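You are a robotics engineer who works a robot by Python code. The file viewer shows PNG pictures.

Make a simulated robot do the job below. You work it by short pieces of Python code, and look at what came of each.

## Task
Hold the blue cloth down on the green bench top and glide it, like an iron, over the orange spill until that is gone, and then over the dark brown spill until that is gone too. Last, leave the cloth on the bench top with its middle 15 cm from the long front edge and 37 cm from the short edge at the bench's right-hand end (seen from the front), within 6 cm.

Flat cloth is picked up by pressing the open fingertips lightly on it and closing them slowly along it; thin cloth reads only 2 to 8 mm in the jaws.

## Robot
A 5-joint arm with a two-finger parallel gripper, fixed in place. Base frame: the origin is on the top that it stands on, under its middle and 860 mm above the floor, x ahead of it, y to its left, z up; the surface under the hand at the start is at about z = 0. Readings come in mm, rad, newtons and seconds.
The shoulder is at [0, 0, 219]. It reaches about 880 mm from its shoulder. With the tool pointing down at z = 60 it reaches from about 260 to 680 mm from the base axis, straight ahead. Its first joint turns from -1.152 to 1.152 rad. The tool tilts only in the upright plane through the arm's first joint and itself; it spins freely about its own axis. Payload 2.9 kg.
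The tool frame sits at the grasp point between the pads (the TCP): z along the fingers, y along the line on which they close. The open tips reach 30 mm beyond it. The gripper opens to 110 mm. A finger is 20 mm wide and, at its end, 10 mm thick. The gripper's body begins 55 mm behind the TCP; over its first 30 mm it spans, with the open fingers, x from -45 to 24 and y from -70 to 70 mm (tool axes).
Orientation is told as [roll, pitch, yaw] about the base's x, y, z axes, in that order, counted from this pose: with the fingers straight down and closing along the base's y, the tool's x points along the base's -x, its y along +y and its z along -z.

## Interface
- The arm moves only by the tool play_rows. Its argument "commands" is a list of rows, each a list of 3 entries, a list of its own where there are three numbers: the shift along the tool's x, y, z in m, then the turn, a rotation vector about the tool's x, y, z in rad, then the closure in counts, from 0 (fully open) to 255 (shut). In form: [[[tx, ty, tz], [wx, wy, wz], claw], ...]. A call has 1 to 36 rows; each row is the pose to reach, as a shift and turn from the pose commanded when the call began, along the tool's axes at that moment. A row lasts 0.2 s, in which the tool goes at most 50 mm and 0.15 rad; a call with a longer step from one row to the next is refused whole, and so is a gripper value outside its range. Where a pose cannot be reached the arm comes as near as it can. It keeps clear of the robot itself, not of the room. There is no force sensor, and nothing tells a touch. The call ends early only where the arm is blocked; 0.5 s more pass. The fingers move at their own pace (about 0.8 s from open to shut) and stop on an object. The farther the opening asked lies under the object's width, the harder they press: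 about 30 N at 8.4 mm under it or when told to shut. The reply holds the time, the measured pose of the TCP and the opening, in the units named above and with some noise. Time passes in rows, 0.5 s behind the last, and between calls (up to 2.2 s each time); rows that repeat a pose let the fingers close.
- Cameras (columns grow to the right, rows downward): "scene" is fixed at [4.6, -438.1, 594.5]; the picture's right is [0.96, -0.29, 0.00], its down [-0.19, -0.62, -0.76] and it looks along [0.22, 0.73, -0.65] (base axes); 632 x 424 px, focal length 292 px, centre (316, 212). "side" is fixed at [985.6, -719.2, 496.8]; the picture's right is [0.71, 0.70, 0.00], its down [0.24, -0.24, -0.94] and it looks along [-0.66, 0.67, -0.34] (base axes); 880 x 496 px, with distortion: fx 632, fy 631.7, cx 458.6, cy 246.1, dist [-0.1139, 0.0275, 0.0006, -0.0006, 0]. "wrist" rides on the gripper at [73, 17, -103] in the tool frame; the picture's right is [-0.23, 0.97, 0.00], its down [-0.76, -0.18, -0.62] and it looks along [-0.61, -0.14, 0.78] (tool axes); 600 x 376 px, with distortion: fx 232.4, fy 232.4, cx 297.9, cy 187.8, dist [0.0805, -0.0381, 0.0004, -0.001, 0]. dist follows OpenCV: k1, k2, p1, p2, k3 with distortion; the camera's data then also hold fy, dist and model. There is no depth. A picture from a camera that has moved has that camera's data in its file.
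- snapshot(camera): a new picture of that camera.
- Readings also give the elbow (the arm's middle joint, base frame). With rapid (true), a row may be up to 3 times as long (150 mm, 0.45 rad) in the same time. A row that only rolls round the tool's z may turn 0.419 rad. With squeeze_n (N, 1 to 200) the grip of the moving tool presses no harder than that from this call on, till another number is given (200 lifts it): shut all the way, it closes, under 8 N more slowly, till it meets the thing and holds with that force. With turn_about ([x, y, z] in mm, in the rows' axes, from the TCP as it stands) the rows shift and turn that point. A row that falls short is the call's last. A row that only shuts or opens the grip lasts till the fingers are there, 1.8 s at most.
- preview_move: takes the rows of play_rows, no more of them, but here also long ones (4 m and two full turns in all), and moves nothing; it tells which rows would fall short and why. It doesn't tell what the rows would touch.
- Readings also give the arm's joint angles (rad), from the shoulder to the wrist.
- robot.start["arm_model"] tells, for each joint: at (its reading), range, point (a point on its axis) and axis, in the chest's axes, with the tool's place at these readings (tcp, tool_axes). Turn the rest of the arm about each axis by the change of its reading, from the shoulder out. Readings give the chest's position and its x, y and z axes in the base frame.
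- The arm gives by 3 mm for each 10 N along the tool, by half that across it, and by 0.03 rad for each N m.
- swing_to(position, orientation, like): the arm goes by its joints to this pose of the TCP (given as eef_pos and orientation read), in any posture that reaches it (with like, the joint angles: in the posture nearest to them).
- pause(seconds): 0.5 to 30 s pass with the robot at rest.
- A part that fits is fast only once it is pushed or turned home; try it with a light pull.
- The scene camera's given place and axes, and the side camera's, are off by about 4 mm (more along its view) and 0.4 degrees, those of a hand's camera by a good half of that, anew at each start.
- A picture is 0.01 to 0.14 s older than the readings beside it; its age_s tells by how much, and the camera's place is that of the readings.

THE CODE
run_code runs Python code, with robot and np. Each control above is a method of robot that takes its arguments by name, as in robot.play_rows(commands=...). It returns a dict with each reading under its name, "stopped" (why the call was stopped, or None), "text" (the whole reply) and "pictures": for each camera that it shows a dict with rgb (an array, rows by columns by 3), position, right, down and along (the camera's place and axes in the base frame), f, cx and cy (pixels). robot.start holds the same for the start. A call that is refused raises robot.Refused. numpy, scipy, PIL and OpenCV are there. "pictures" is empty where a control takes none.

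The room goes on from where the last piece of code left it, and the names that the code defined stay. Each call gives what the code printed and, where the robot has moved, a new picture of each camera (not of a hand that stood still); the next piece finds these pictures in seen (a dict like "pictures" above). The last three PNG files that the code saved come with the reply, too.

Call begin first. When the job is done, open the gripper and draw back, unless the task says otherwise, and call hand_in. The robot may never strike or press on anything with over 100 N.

Request:
begin()

```text
The code runs in /workdir/runs/start0.
time: 0.0
eef_pos: [503.1, 91.8, 238.4]
orientation: [-0.001, -0.001, 0.0]
width: 109.9
joint angles: [-0.182, 0.461, 0.0, 1.405, 0.0, 1.276, 0.182]
elbow: [173.2, 33.1, 511.1]
chest position: [0.1, -0.6, 218.4]
chest axes: [[1.0, -0.0002, 0.0], [0.0002, 1.0, 0.0], [0.0, 0.0, 1.0]]
at 0 s; pictures: scene, wrist, side
```

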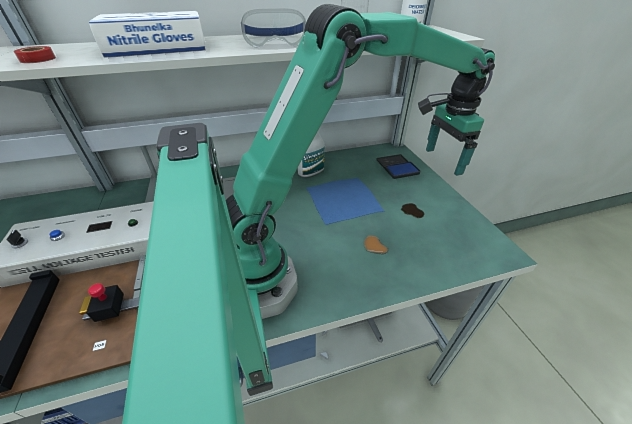

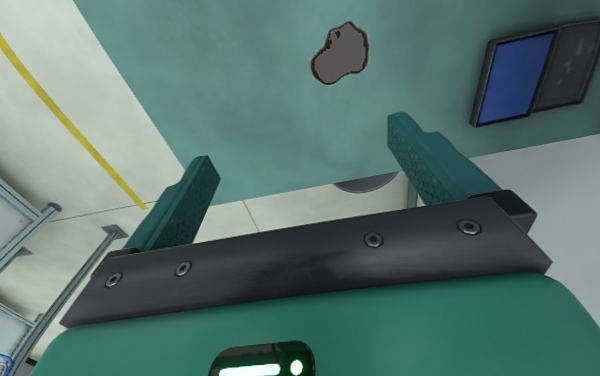

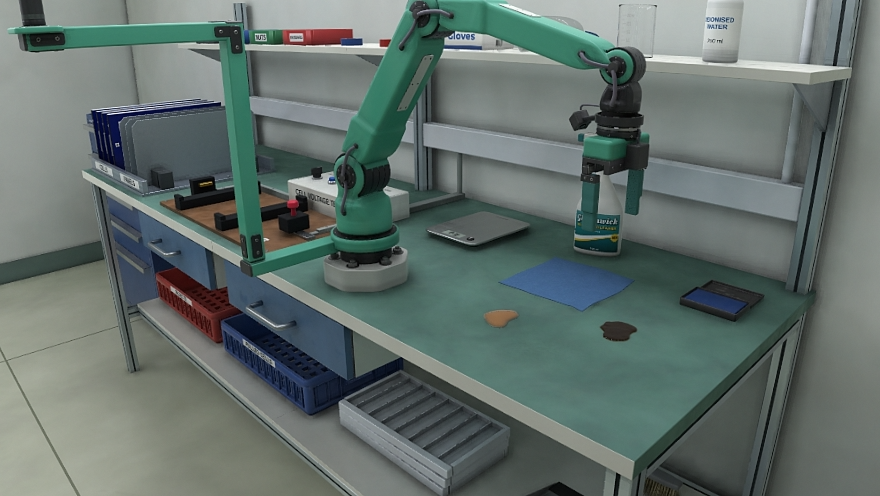

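```python
import numpy as np, cv2
from PIL import Image
print(robot.start.keys())
print(robot.start['arm_model'])
for k,p in robot.start['pictures'].items():
    print(k,{a:b for a,b in p.items() if a!='rgb'})
P=robot.start['pictures']
def crop(p,box,s,name):
    im=Image.fromarray(p['rgb']).crop(box); im=im.resize((im.width*s,im.height*s),Image.BICUBIC); im.save(name)
crop(P['scene'],(260,120,560,360),4,'a.png')
crop(P['side'],(400,180,850,496),3,'b.png')
```

```text
dict_keys(['stopped', 'text', 'time', 'eef_pos', 'orientation', 'width', 'joint angles', 'elbow', 'chest position', 'chest axes', 'pictures', 'arm_model'])
{'at': [-0.18169, 0.46059, 0.0, 1.40551, 0.0, 1.27549, 0.18186], 'range': [[-1.11701, 1.11701], [-1.46608, 2.05949], [0.0, 0.0], [0.03491, 2.56563], [0.0, 0.0], [-1.8675, 2.16421], [-3.00197, 3.00197]], 'point': [[0.0, 0.0, -119.0], [0.0, 0.0, 0.0], [44.6, 8.2, 91.4], [174.3, 32.0, 291.6], [285.0, 52.4, 287.8], [502.5, 92.3, 220.6], [502.5, 92.3, 154.6]], 'axis': [[0.0, 0.0, -1.0], [-0.1807, 0.9835, 0.0], [0.0, 0.0, 0.0], [-0.1807, 0.9835, 0.0], [0.0, 0.0, 0.0], [-0.1807, 0.9835, 0.0], [0.0, 0.0, -1.0]], 'slides': [False, False, False, False, False, False, False], 'tcp': [502.5, 92.3, 19.6], 'tool_axes': [[-1.0, 0.0002, 0.0], [0.0002, 1.0, 0.0], [0.0, 0.0, -1.0]]}
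scene {'position': array([   4.6, -438.1,  594.5]), 'right': array([ 0.9572, -0.2893,  0.    ]), 'down': array([-0.1886, -0.6239, -0.7584]), 'along': array([ 0.2194,  0.726 , -0.6518]), 'f': 292.3, 'cx': 316.0, 'cy': 212.0, 'age_s': 0.036}
wrist {'position': array([428.8, 108.7, 340.3]), 'right': array([2.266e-01, 9.740e-01, 4.000e-04]), 'down': array([ 0.7619, -0.1776,  0.6229]), 'along': array([ 0.6067, -0.1408, -0.7824]), 'f': 232.4, 'cx': 297.9, 'cy': 187.8, 'fy': 232.4, 'dist': array([ 0.0805, -0.0381,  0.0004, -0.001 ,  0.    ]), 'model': 'radial', 'age_s': 0.05}
side {'position': array([ 985.6, -719.2,  496.8]), 'right': array([0.7102, 0.704 , 0.    ]), 'down': array([ 0.2363, -0.2384, -0.942 ]), 'along': array([-0.6632,  0.669 , -0.3356]), 'f': 632.0, 'cx': 458.6, 'cy': 246.1, 'fy': 631.7, 'dist': array([-0.1139,  0.0275,  0.0006, -0.0006,  0.    ]), 'model': 'radial', 'age_s': 0.016}
at 0 s; pictures: a.png, b.png
```

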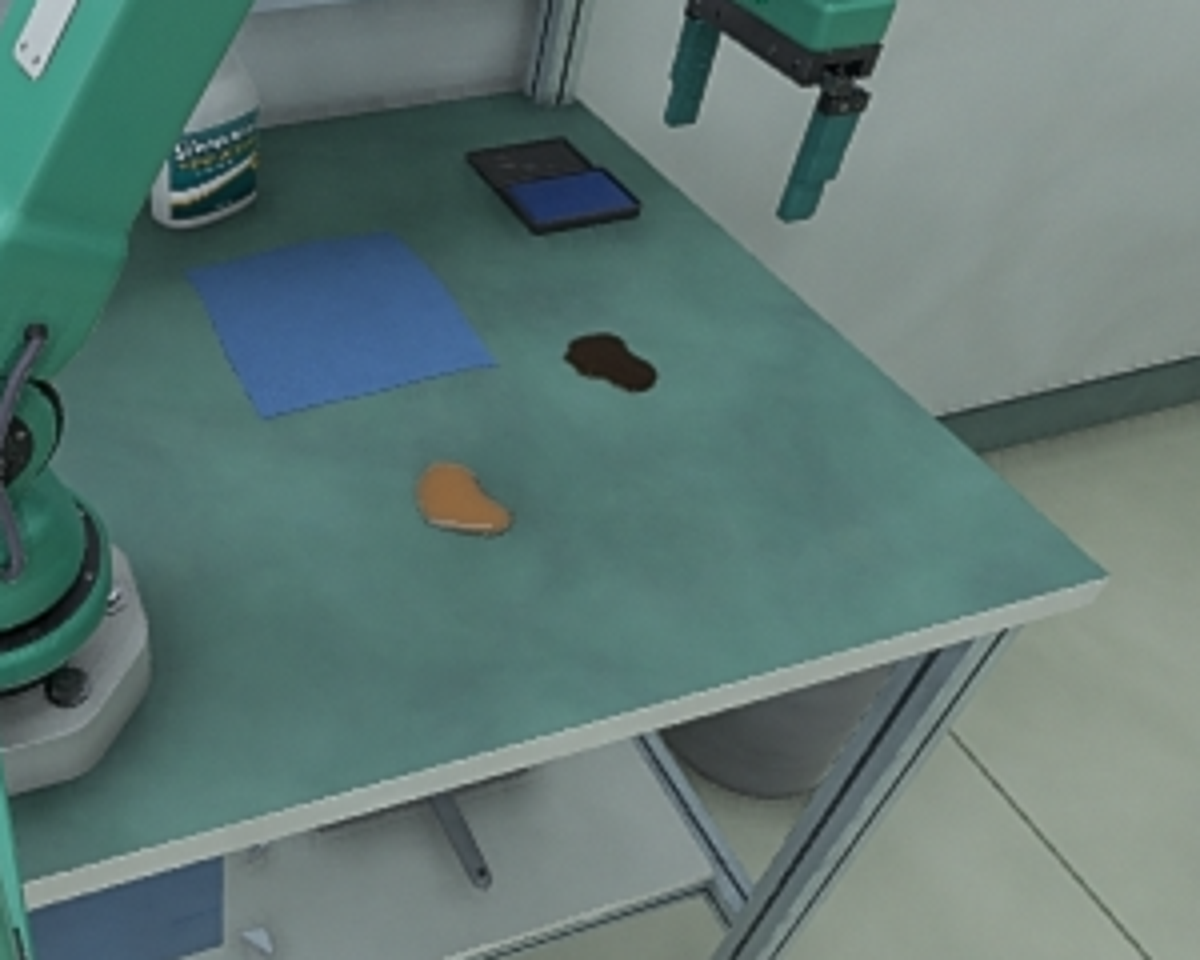

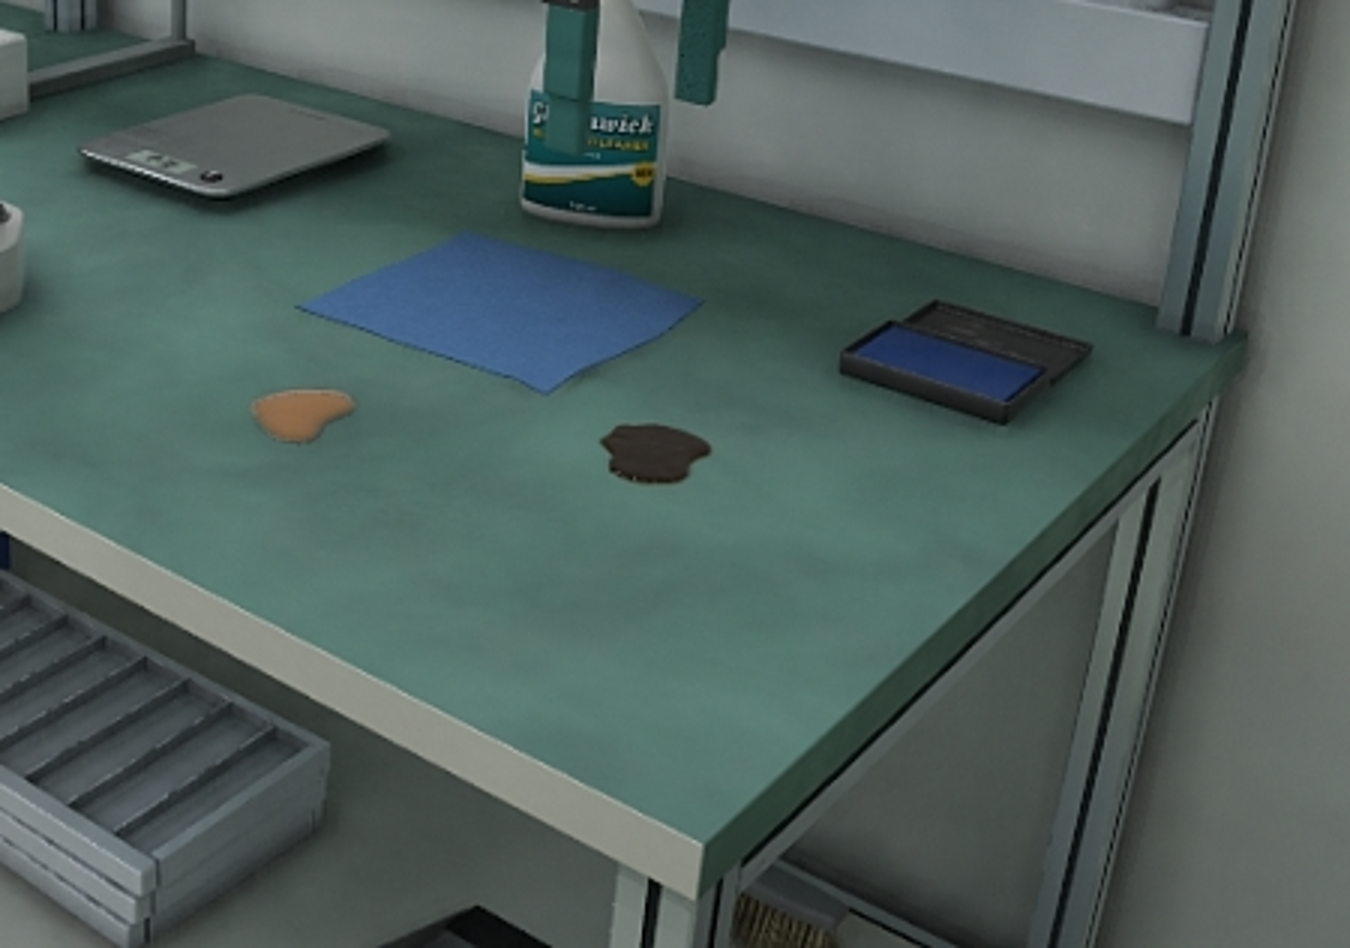

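```python
def ray(p,u,v):
    K=np.array([[p['f'],0,p['cx']],[0,p.get('fy',p['f']),p['cy']],[0,0,1.]])
    d=p.get('dist',np.zeros(5))
    n=cv2.undistortPointsIter(np.array([[[u,v]]],float),K,np.array(d,float),None,None,(3,100,1e-9))[0,0]
    r=n[0]*np.array(p['right'])+n[1]*np.array(p['down'])+np.array(p['along'])
    return np.array(p['position']),r/np.linalg.norm(r)
def bp(p,u,v,z=0):
    o,r=ray(p,u,v); return o+r*(z-o[2])/r[2]
def proj(p,X):
    X=np.atleast_2d(np.array(X,float))-p['position']
    c=np.stack([X@p['right'],X@p['down'],X@p['along']],1)
    K=np.array([[p['f'],0,p['cx']],[0,p.get('fy',p['f']),p['cy']],[0,0,1.]])
    return cv2.projectPoints(c,np.zeros(3),np.zeros(3),K,np.array(p.get('dist',np.zeros(5)),float))[0][:,0]
def tri(*obs):
    A=np.zeros((3,3));b=np.zeros(3)
    for p,u,v in obs:
        o,r=ray(p,u,v);M=np.eye(3)-np.outer(r,r);A+=M;b+=M@o
    return np.linalg.solve(A,b)
np.set_printoptions(precision=1,suppress=True)
pts={'clothFL':((266,419),(296,307)),'clothFR':((497,365),(547,394)),'clothBR':((391,232),(704,300)),'clothBL':((187,272),(466,232)),'corner':((1108,574),(704,845)),'orange':((460,500),(302,414)),'brown':((612,362),(655,452)),'backcorner':((578,100),(1247,335))}
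for k,(a,b) in pts.items():
    a=(260+a[0]/4,120+a[1]/4);b=(400+b[0]/3,180+b[1]/3)
    print(k,bp(P['scene'],*a),bp(P['side'],*b),tri((P['scene'],*a),(P['side'],*b)))
print(bp(P['scene'],260+24/4,120+884/4),bp(P['side'],400,180+484/3),bp(P['side'],83,171))
def ortho(p,x0=150,x1=850,y0=-250,y1=550,s=1.5,z=0):
    xs=np.arange(x0,x1,1/s);ys=np.arange(y1,y0,-1/s)
    X,Y=np.meshgrid(xs,ys);uv=proj(p,np.stack([X.ravel(),Y.ravel(),np.full(X.size,z)],1)).astype('f4').reshape(*X.shape,2)
    im=cv2.remap(p['rgb'],uv[...,0]-.5,uv[...,1]-.5,cv2.INTER_CUBIC)
    for x in range(int(np.ceil(x0/100))*100,x1,100):
        cv2.putText(im,str(x),(int((x-x0)*s),12),0,.4,(255,255,0),1)
        for y in range(int(np.ceil(y0/100))*100,y1,100):
            cv2.drawMarker(im,(int((x-x0)*s),int((y1-y)*s)),(255,255,0),cv2.MARKER_CROSS,7,1)
    for y in range(int(np.ceil(y0/100))*100,y1,100): cv2.putText(im,str(y),(0,int((y1-y)*s)),0,.4,(255,255,0),1)
    return im
Image.fromarray(np.hstack([ortho(P[k],s=1.1) for k in ('scene','side')])).save('a.png')
```

```text
clothFL [217.8 159.4   0. ] [214.8 173.2   0. ] [219.5 164.1   0.8]
clothFR [410.2 165.7   0. ] [413.8 178.2   0. ] [414.5 173.   -1.6]
clothBR [403.4 360.7   0. ] [406.5 378.4  -0. ] [408.2 370.5  -1.5]
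clothBL [210.9 354.9   0. ] [210.3 370.3   0. ] [213.3 362.4  -0.7]
corner [ 693.3 -137.3    0. ] [ 702.5 -130.9    0. ] [ 700.9 -132.    -3.4]
orange [320.1  43.3   0. ] [325.2  53.2   0. ] [324.1  50.5  -2.8]
brown [498.3 142.9   0. ] [502.6 157.1   0. ] [503.6 150.5  -1.4]
backcorner [691.7 533.8   0. ] [705.8 583.4   0. ] [707.9 557.5  -1.8]
[ -12.  -136.7    0. ] [ 264.9 -129.5    0. ] [-1586.9  -122.2     0. ]
at 0 s; pictures: a.png
```

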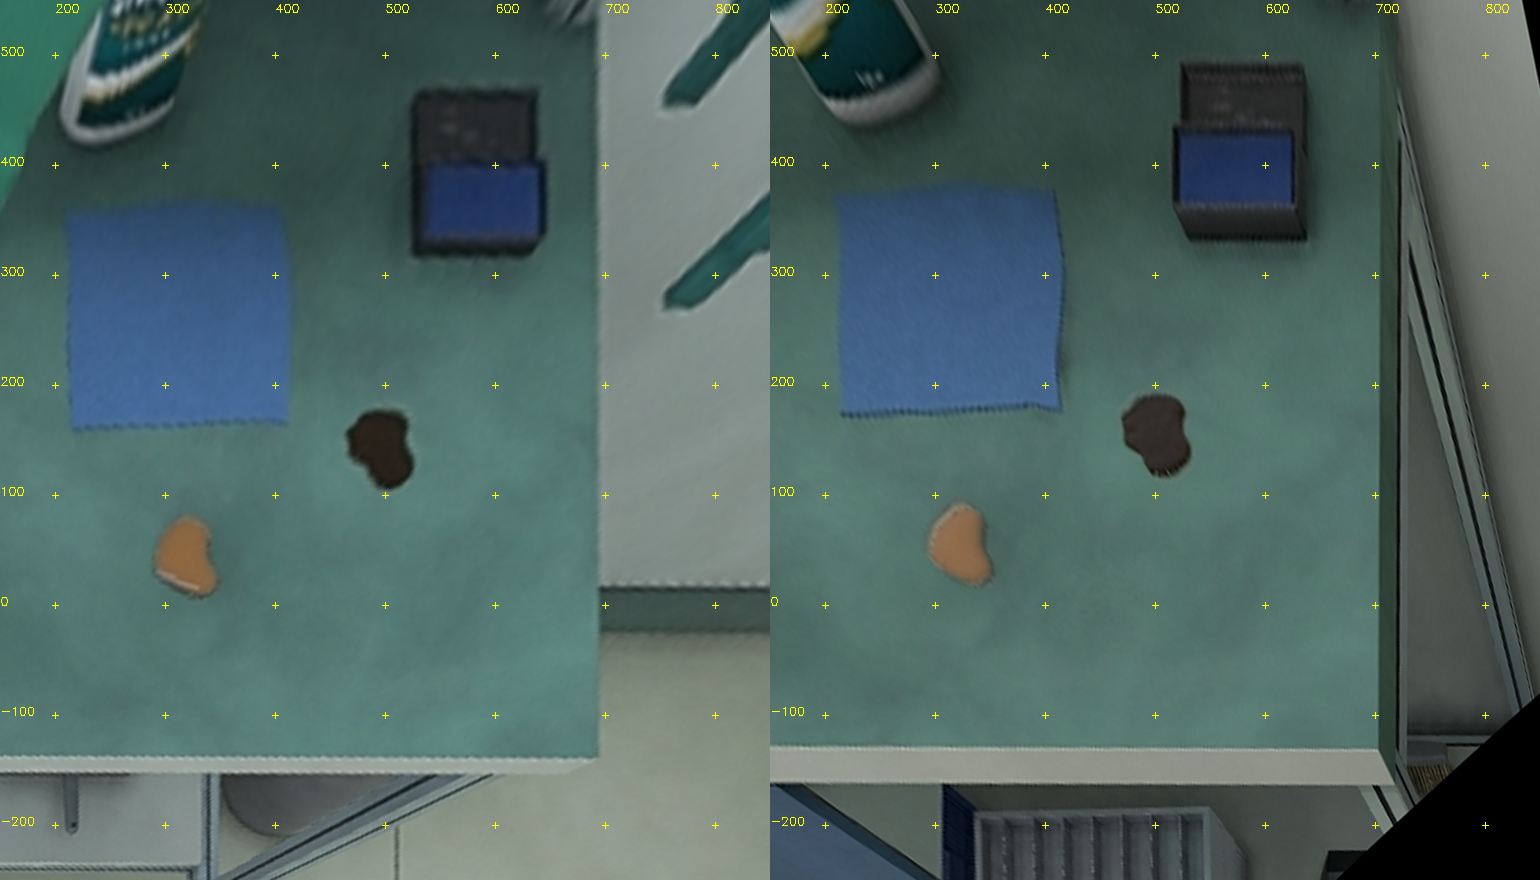

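```python
from scipy.spatial.transform import Rotation as Rot
R0=np.diag([-1.,1,-1])
def Rz(a): return Rot.from_euler('z',a).as_matrix()
cmd={'p':np.array([502.5,92.3,238.6]),'yaw':0.,'claw':0}
def mkrows(wps,step=25,astep=0.1):
    R=Rz(cmd['yaw'])@R0; p=cmd['p'].copy(); y=cmd['yaw']; c=cmd['claw']; out=[]
    for w in wps:
        q=np.array(w[:3],float); yy=w[3] if len(w)>3 and w[3] is not None else y; cc=w[4] if len(w)>4 else c
        n=max(1,int(np.ceil(max(np.linalg.norm(q-p)/step,abs(yy-y)/astep)-1e-9)))
        for i in range(1,n+1):
            t=i/n; out.append((p+(q-p)*t,y+(yy-y)*t,int(round(c+(cc-c)*t))))
        p,y,c=q,yy,cc
    return out
def play(wps,step=25,astep=0.1,verbose=True,**kw):
    pts=mkrows(wps,step,astep); r=None
    while pts:
        ch,pts=pts[:36],pts[36:]
        R=Rz(cmd['yaw'])@R0
        rows=[[list(map(float,R.T@(p-cmd['p'])/1000)),[0.,0.,float(-(y-cmd['yaw']))],c] for p,y,c in ch]
        r=robot.play_rows(commands=rows,**kw)
        cmd['p'],cmd['yaw'],cmd['claw']=ch[-1]
        if verbose: print('t',r['time'],'cmd',cmd['p'],'meas',r['eef_pos'],r['orientation'],'w',r['width'],r['stopped'])
        if r['stopped']: print(r['text']); break
    return r
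r=play([(290,130,240)],step=30)
print(r['text'])
w=robot.snapshot(camera='wrist')['pictures']['wrist']
Image.fromarray(ortho(w,s=1.2)).save('a.png')
```

```text
t 2.2 cmd [290. 130. 240.] meas [291.9, 130.4, 240.6] [-0.001, -0.003, 0.0] w 109.9 None
time: 2.2
eef_pos: [291.9, 130.4, 240.6]
orientation: [-0.001, -0.003, 0.0]
width: 109.9
joint angles: [-0.419, -0.089, 0.0, 2.1, 0.0, 1.129, 0.421]
elbow: [-2.0, -0.5, 559.9]
joints allow a turn about the tool's z of: [2.443, -3.316]
chest position: [0.1, -0.6, 218.4]
chest axes: [[1.0, 0.0, 0.0], [0.0, 1.0, 0.0], [0.0, 0.0, 1.0]]
at 2 s; pictures: scene, wrist, side, a.png
```

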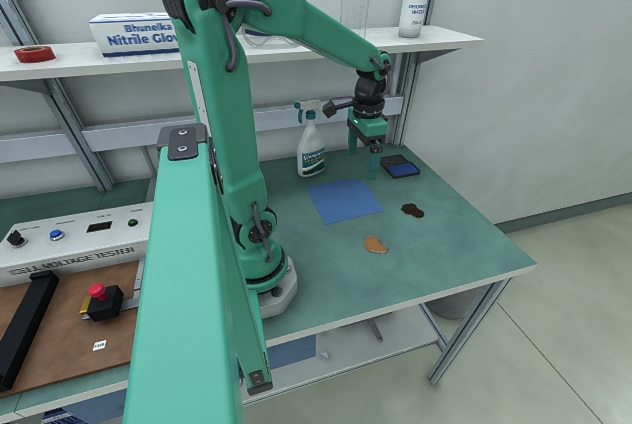

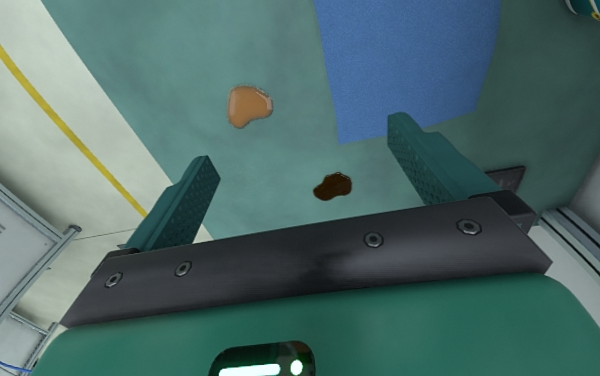

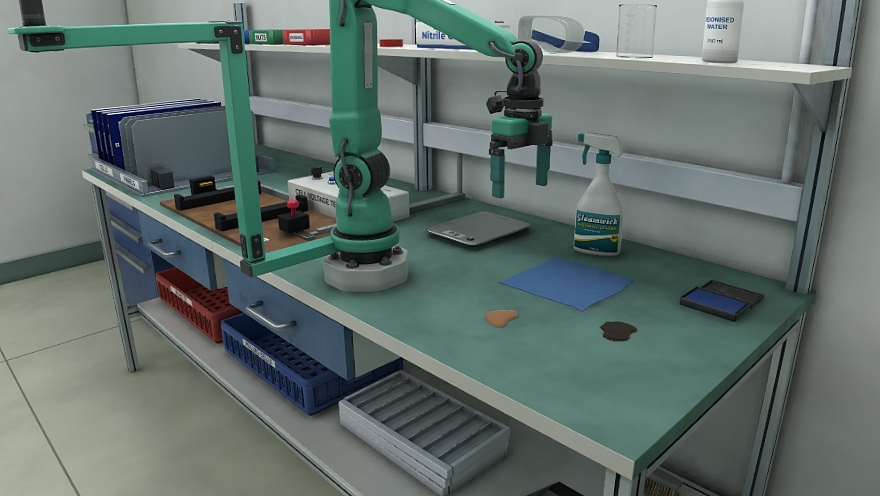

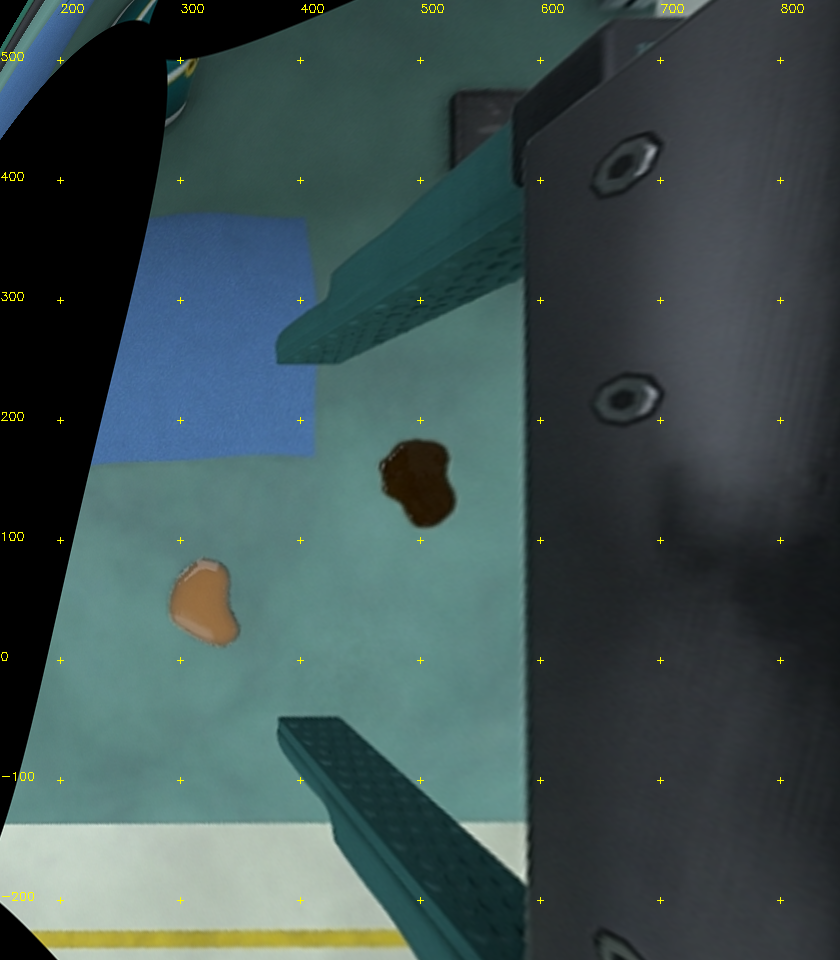

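```python
r=play([(315,264,120,0,150),(315,264,45)],step=25)
for z in (38,35,33,31.5,30,28.5):
    r=play([(315,264,z),(315,264,z)])
```

```text
t 5.0 cmd [315. 264.  45.] meas [315.2, 263.4, 44.2] [-0.001, 0.0, -0.002] w 45.1 None
t 5.7 cmd [315. 264.  38.] meas [315.1, 264.4, 38.5] [-0.003, 0.0, -0.002] w 45.1 None
t 6.2 cmd [315. 264.  35.] meas [315.2, 264.4, 34.1] [-0.003, 0.0, -0.002] w 45.1 None
t 6.8 cmd [315. 264.  33.] meas [314.2, 264.5, 32.3] [-0.001, 0.0, -0.002] w 45.1 None
t 7.2 cmd [315.  264.   31.5] meas [314.3, 264.5, 31.9] [-0.001, -0.001, -0.002] w 45.1 None
t 7.7 cmd [315. 264.  30.] meas [314.3, 264.5, 31.8] [-0.001, -0.001, -0.002] w 45.1 None
t 8.3 cmd [315.  264.   28.5] meas [314.3, 264.5, 31.8] [-0.001, -0.001, 0.0] w 45.1 None
at 8 s; pictures: scene, wrist, side
```

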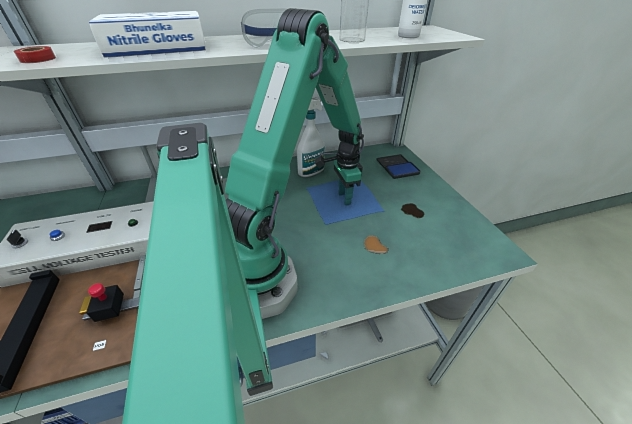

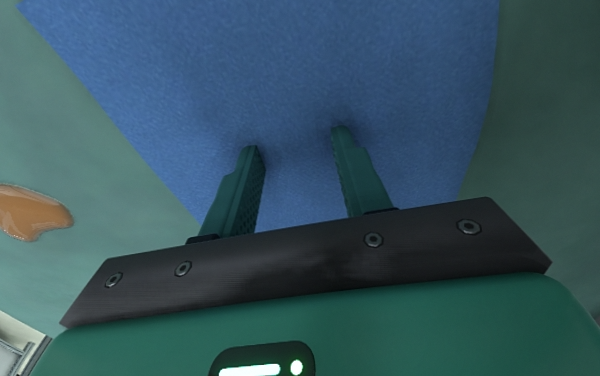

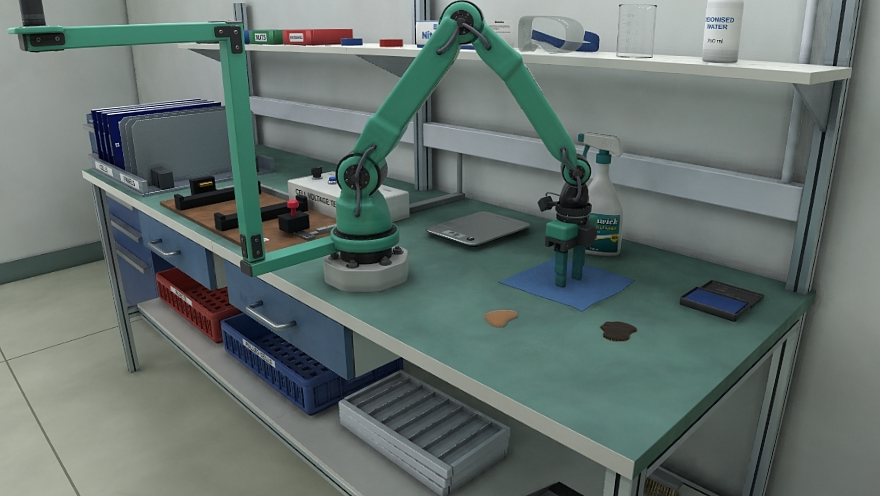

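```python
def look(name='a.png',s=1.2):
    S={k:robot.snapshot(camera=k)['pictures'][k] for k in ('scene','side')}
    Image.fromarray(np.hstack([ortho(S[k],x0=150,x1=750,y0=-170,y1=420,s=s) for k in S])).save(name)
    return S
r=play([(317,204,28.5)],step=10)
S=look()
```

```text
t 10.2 cmd [317.  204.   28.5] meas [317.3, 205.4, 31.6] [0.0, -0.003, 0.0] w 45.1 None
at 10 s; pictures: scene, wrist, side, a.png
```

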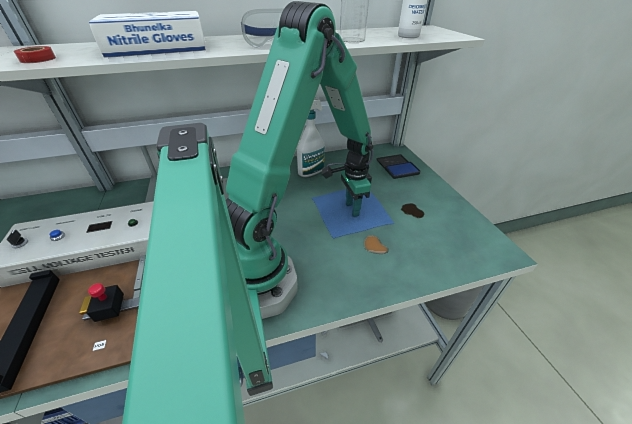

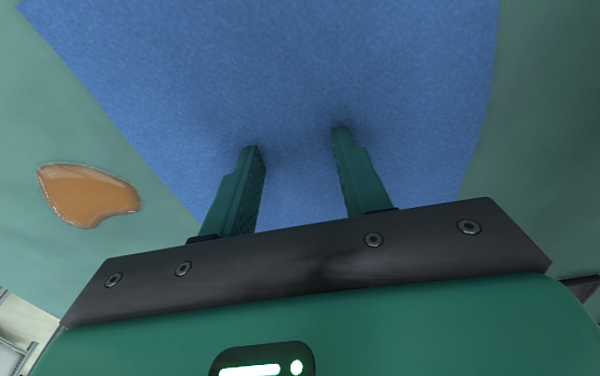

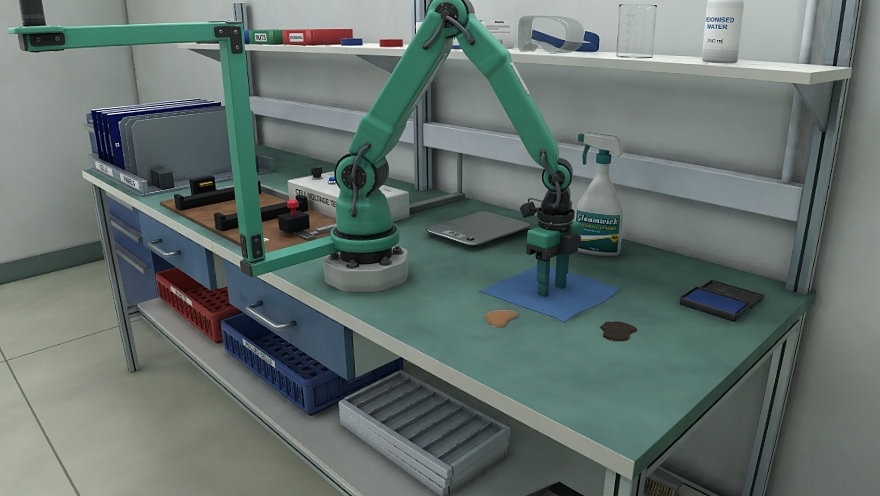

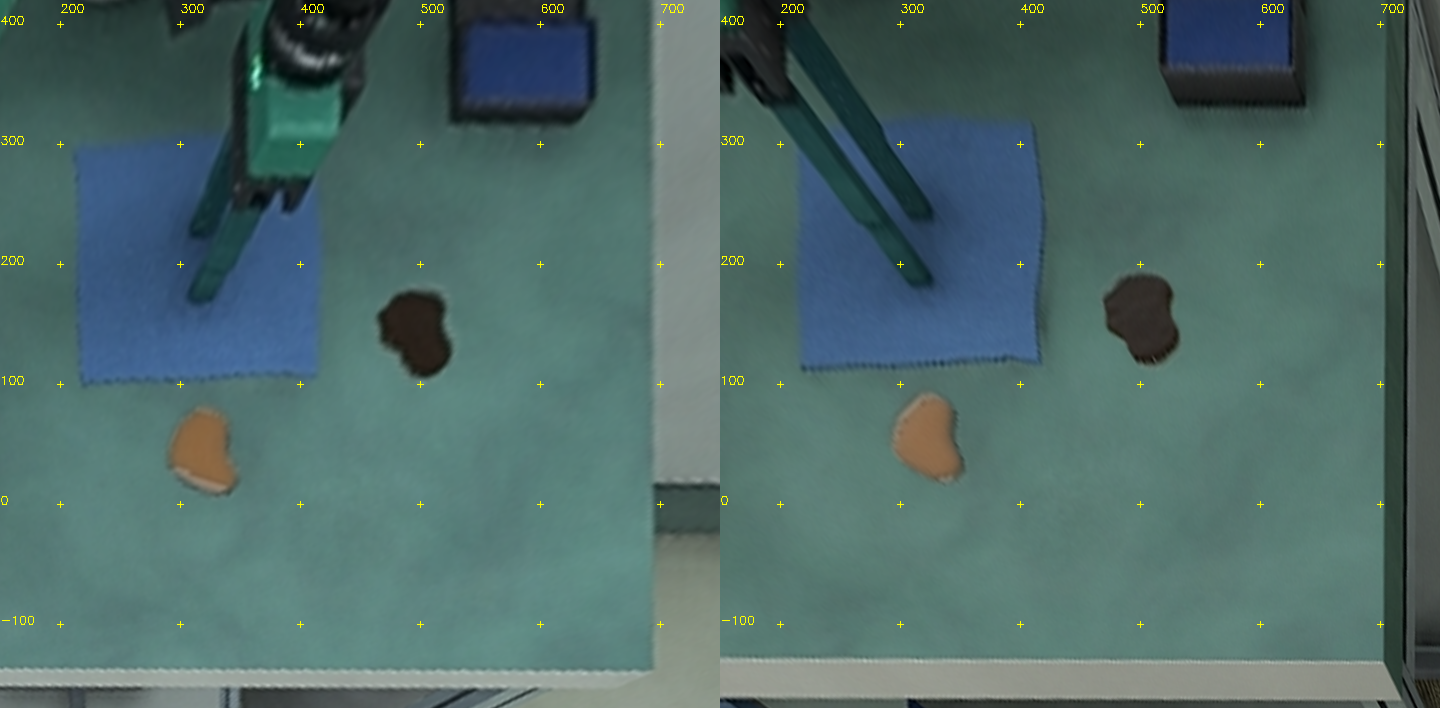

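```python
r=play([(320,150,28.5),(320,5,28.5)],step=10)
S=look('b.png')
r=play([(320,215,28.5)],step=10)
S=look()
```

```text
t 14.9 cmd [320.    5.   28.5] meas [319.5, 6.2, 30.7] [-0.001, -0.003, 0.0] w 44.6 None
t 19.6 cmd [320.  215.   28.5] meas [319.7, 214.5, 32.0] [-0.003, 0.0, -0.002] w 44.9 None
at 20 s; pictures: scene, wrist, side, b.png, a.png
```

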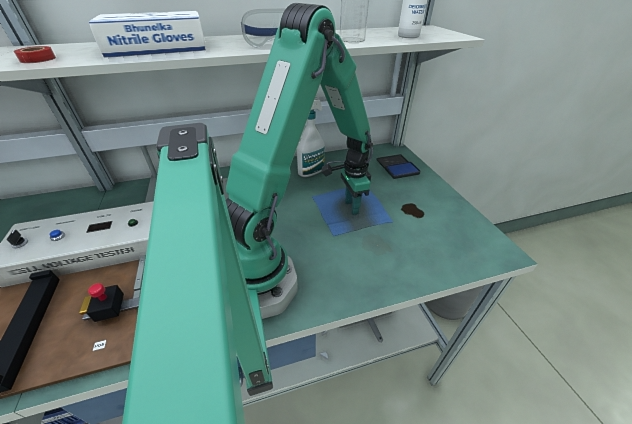

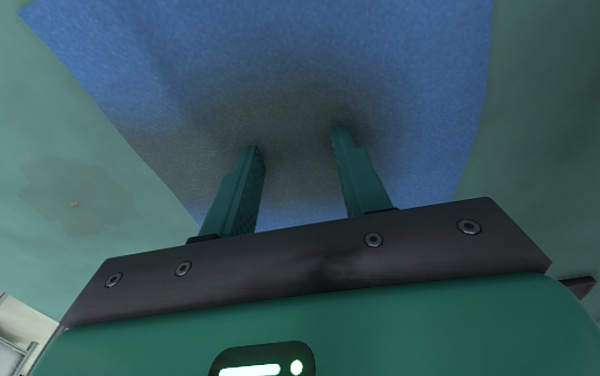

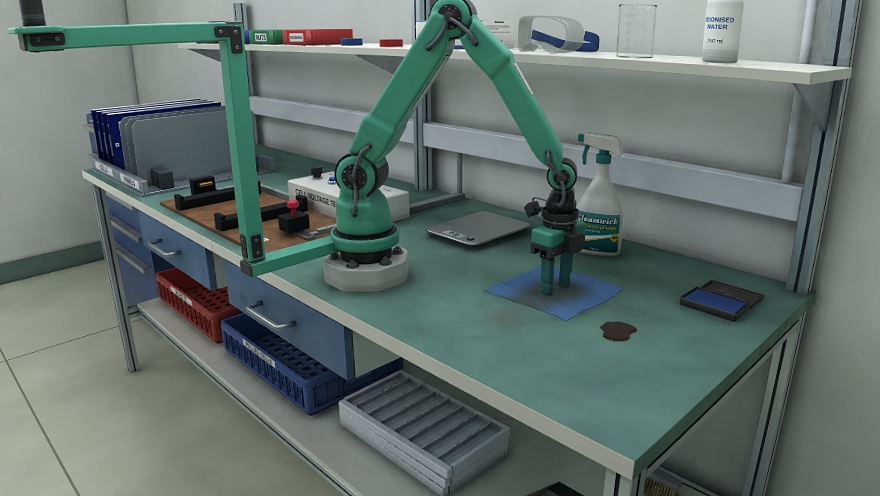

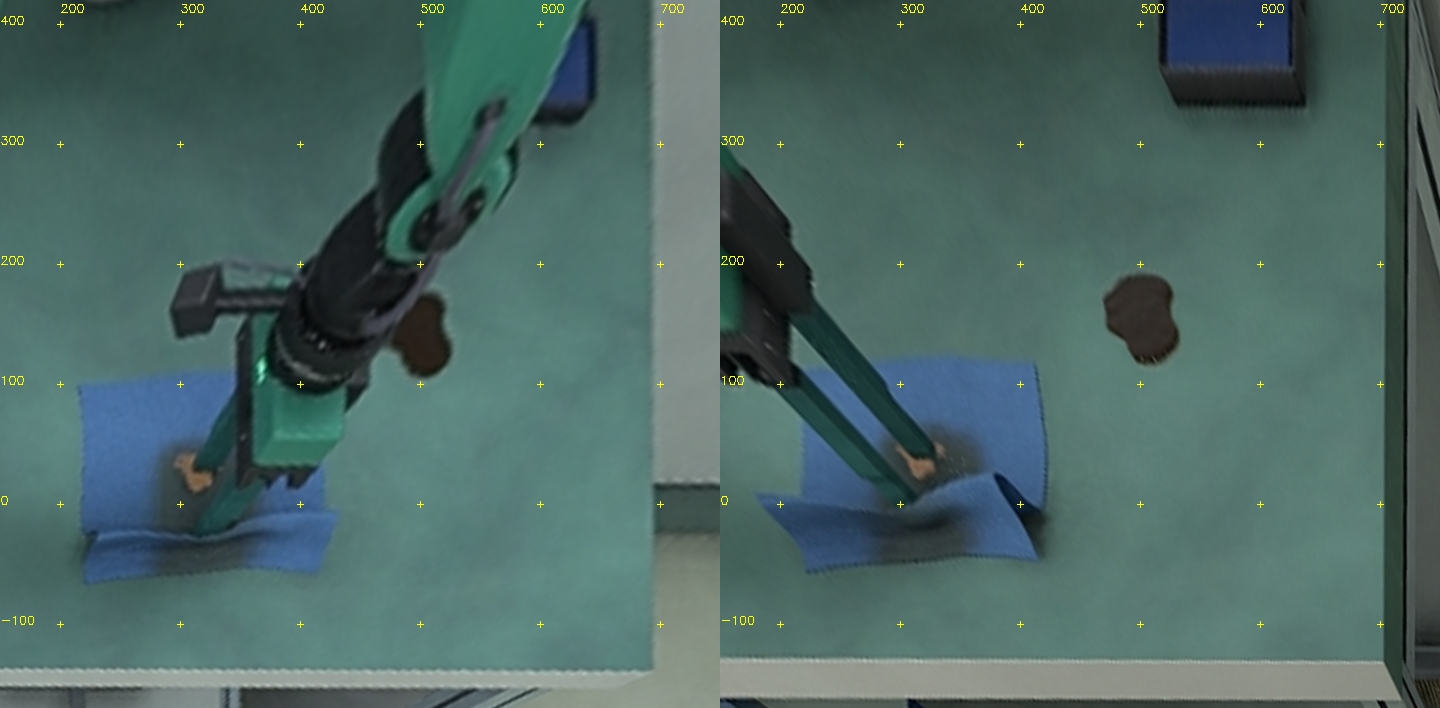

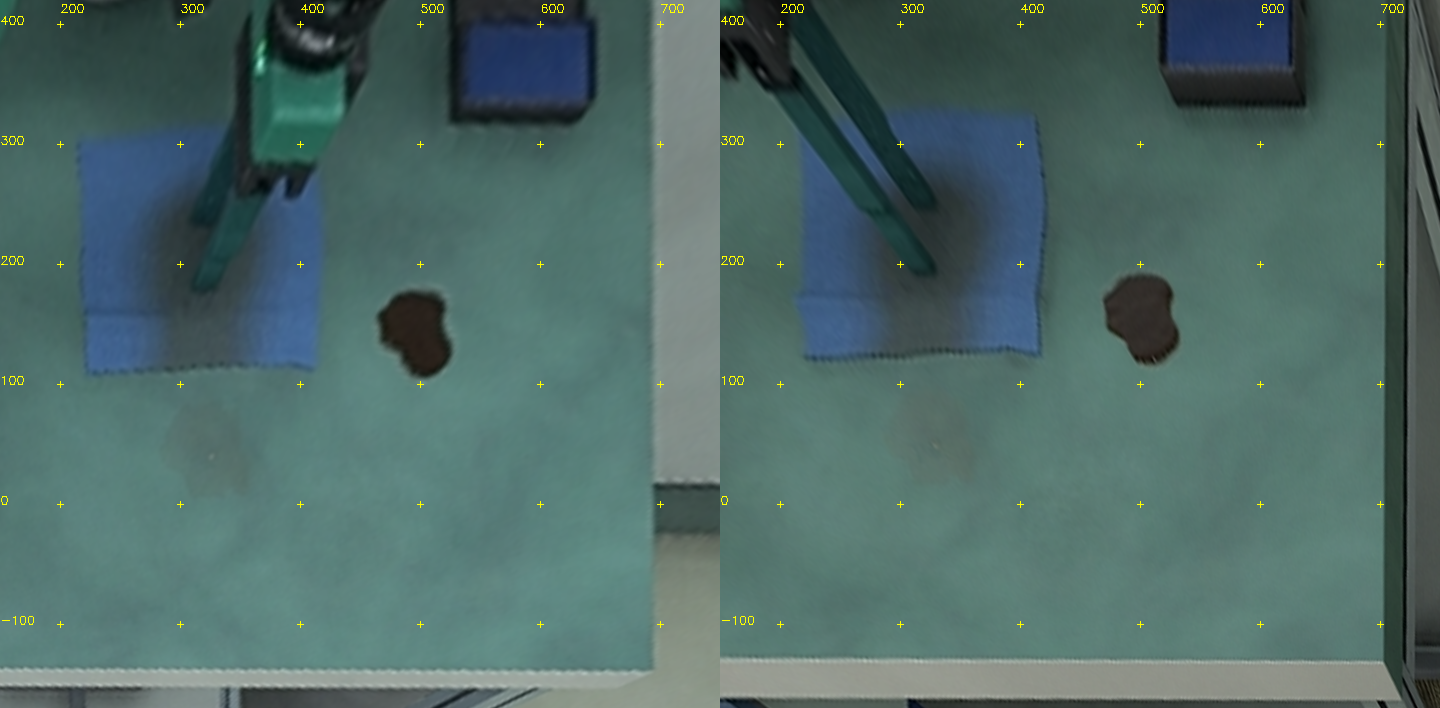

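```python
def zoom(p,x0,x1,y0,y1,s=3,gain=2.5):
    im=ortho(p,x0,x1,y0,y1,s).astype(float)
    m=np.median(im.reshape(-1,3),0)
    return np.clip((im-m)*gain+128,0,255).astype('u1')
W=robot.snapshot(camera='wrist')['pictures']['wrist']
Image.fromarray(np.hstack([zoom(p,240,410,-50,130,3,4) for p in (W,S['scene'],S['side'])])).save('a.png')
crop(W,(0,0,300,260),4,'b.png')
```

```text
at 20 s; pictures: a.png, b.png
```

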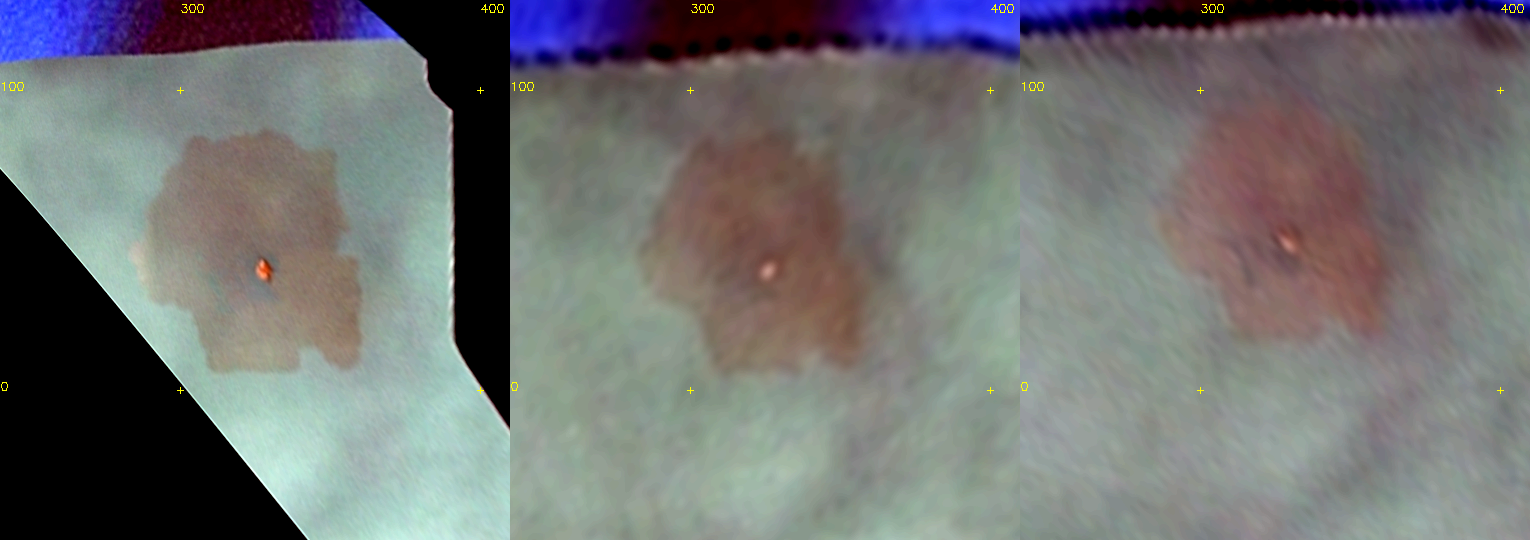

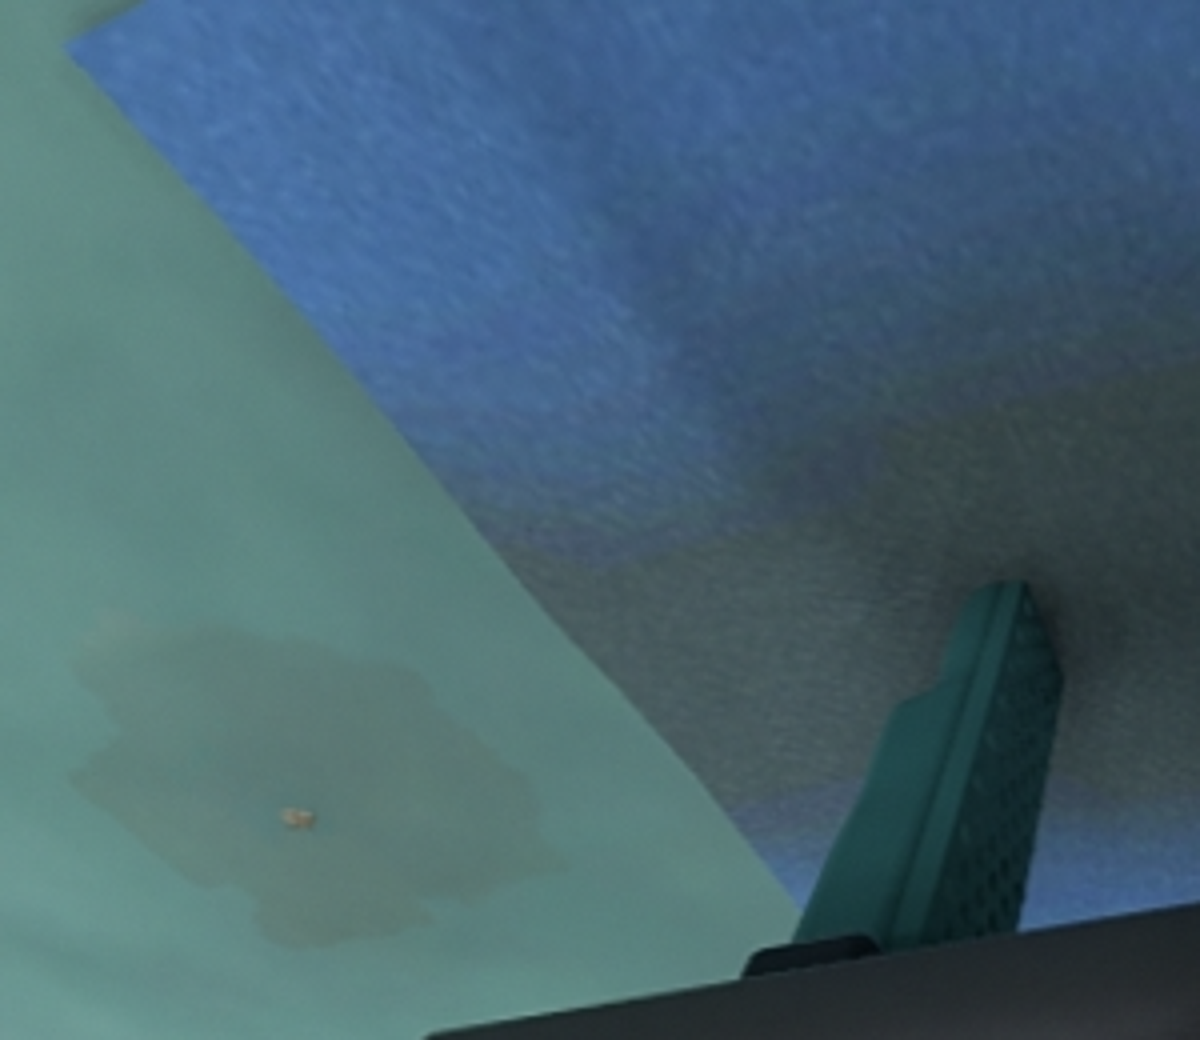

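```python
Z=28.0
r=play([(326,150,Z),(326,45,Z)],step=10)
S=look('b.png')
r=play([(350,45,Z),(350,25,Z),(292,25,Z),(292,45,Z),(352,45,Z),(352,62,Z),(292,62,Z),(292,80,Z),(345,80,Z)],step=10)
S=look('c.png')
r=play([(320,215,Z)],step=10)
S=look('d.png')
W=robot.snapshot(camera='wrist')['pictures']['wrist']
Image.fromarray(np.hstack([zoom(p,240,410,-50,130,3,4) for p in (W,S['scene'],S['side'])])).save('a.png')
```

```text
t 23.7 cmd [326.  45.  28.] meas [328.3, 46.9, 31.7] [-0.001, -0.003, 0.0] w 45.0 None
t 31.1 cmd [345.  80.  28.] meas [343.1, 79.1, 32.1] [-0.003, 0.003, -0.002] w 45.0 None
t 34.5 cmd [320. 215.  28.] meas [321.1, 213.2, 31.8] [0.001, 0.001, -0.002] w 44.9 None
at 34 s; pictures: scene, wrist, side, c.png, d.png, a.png
```

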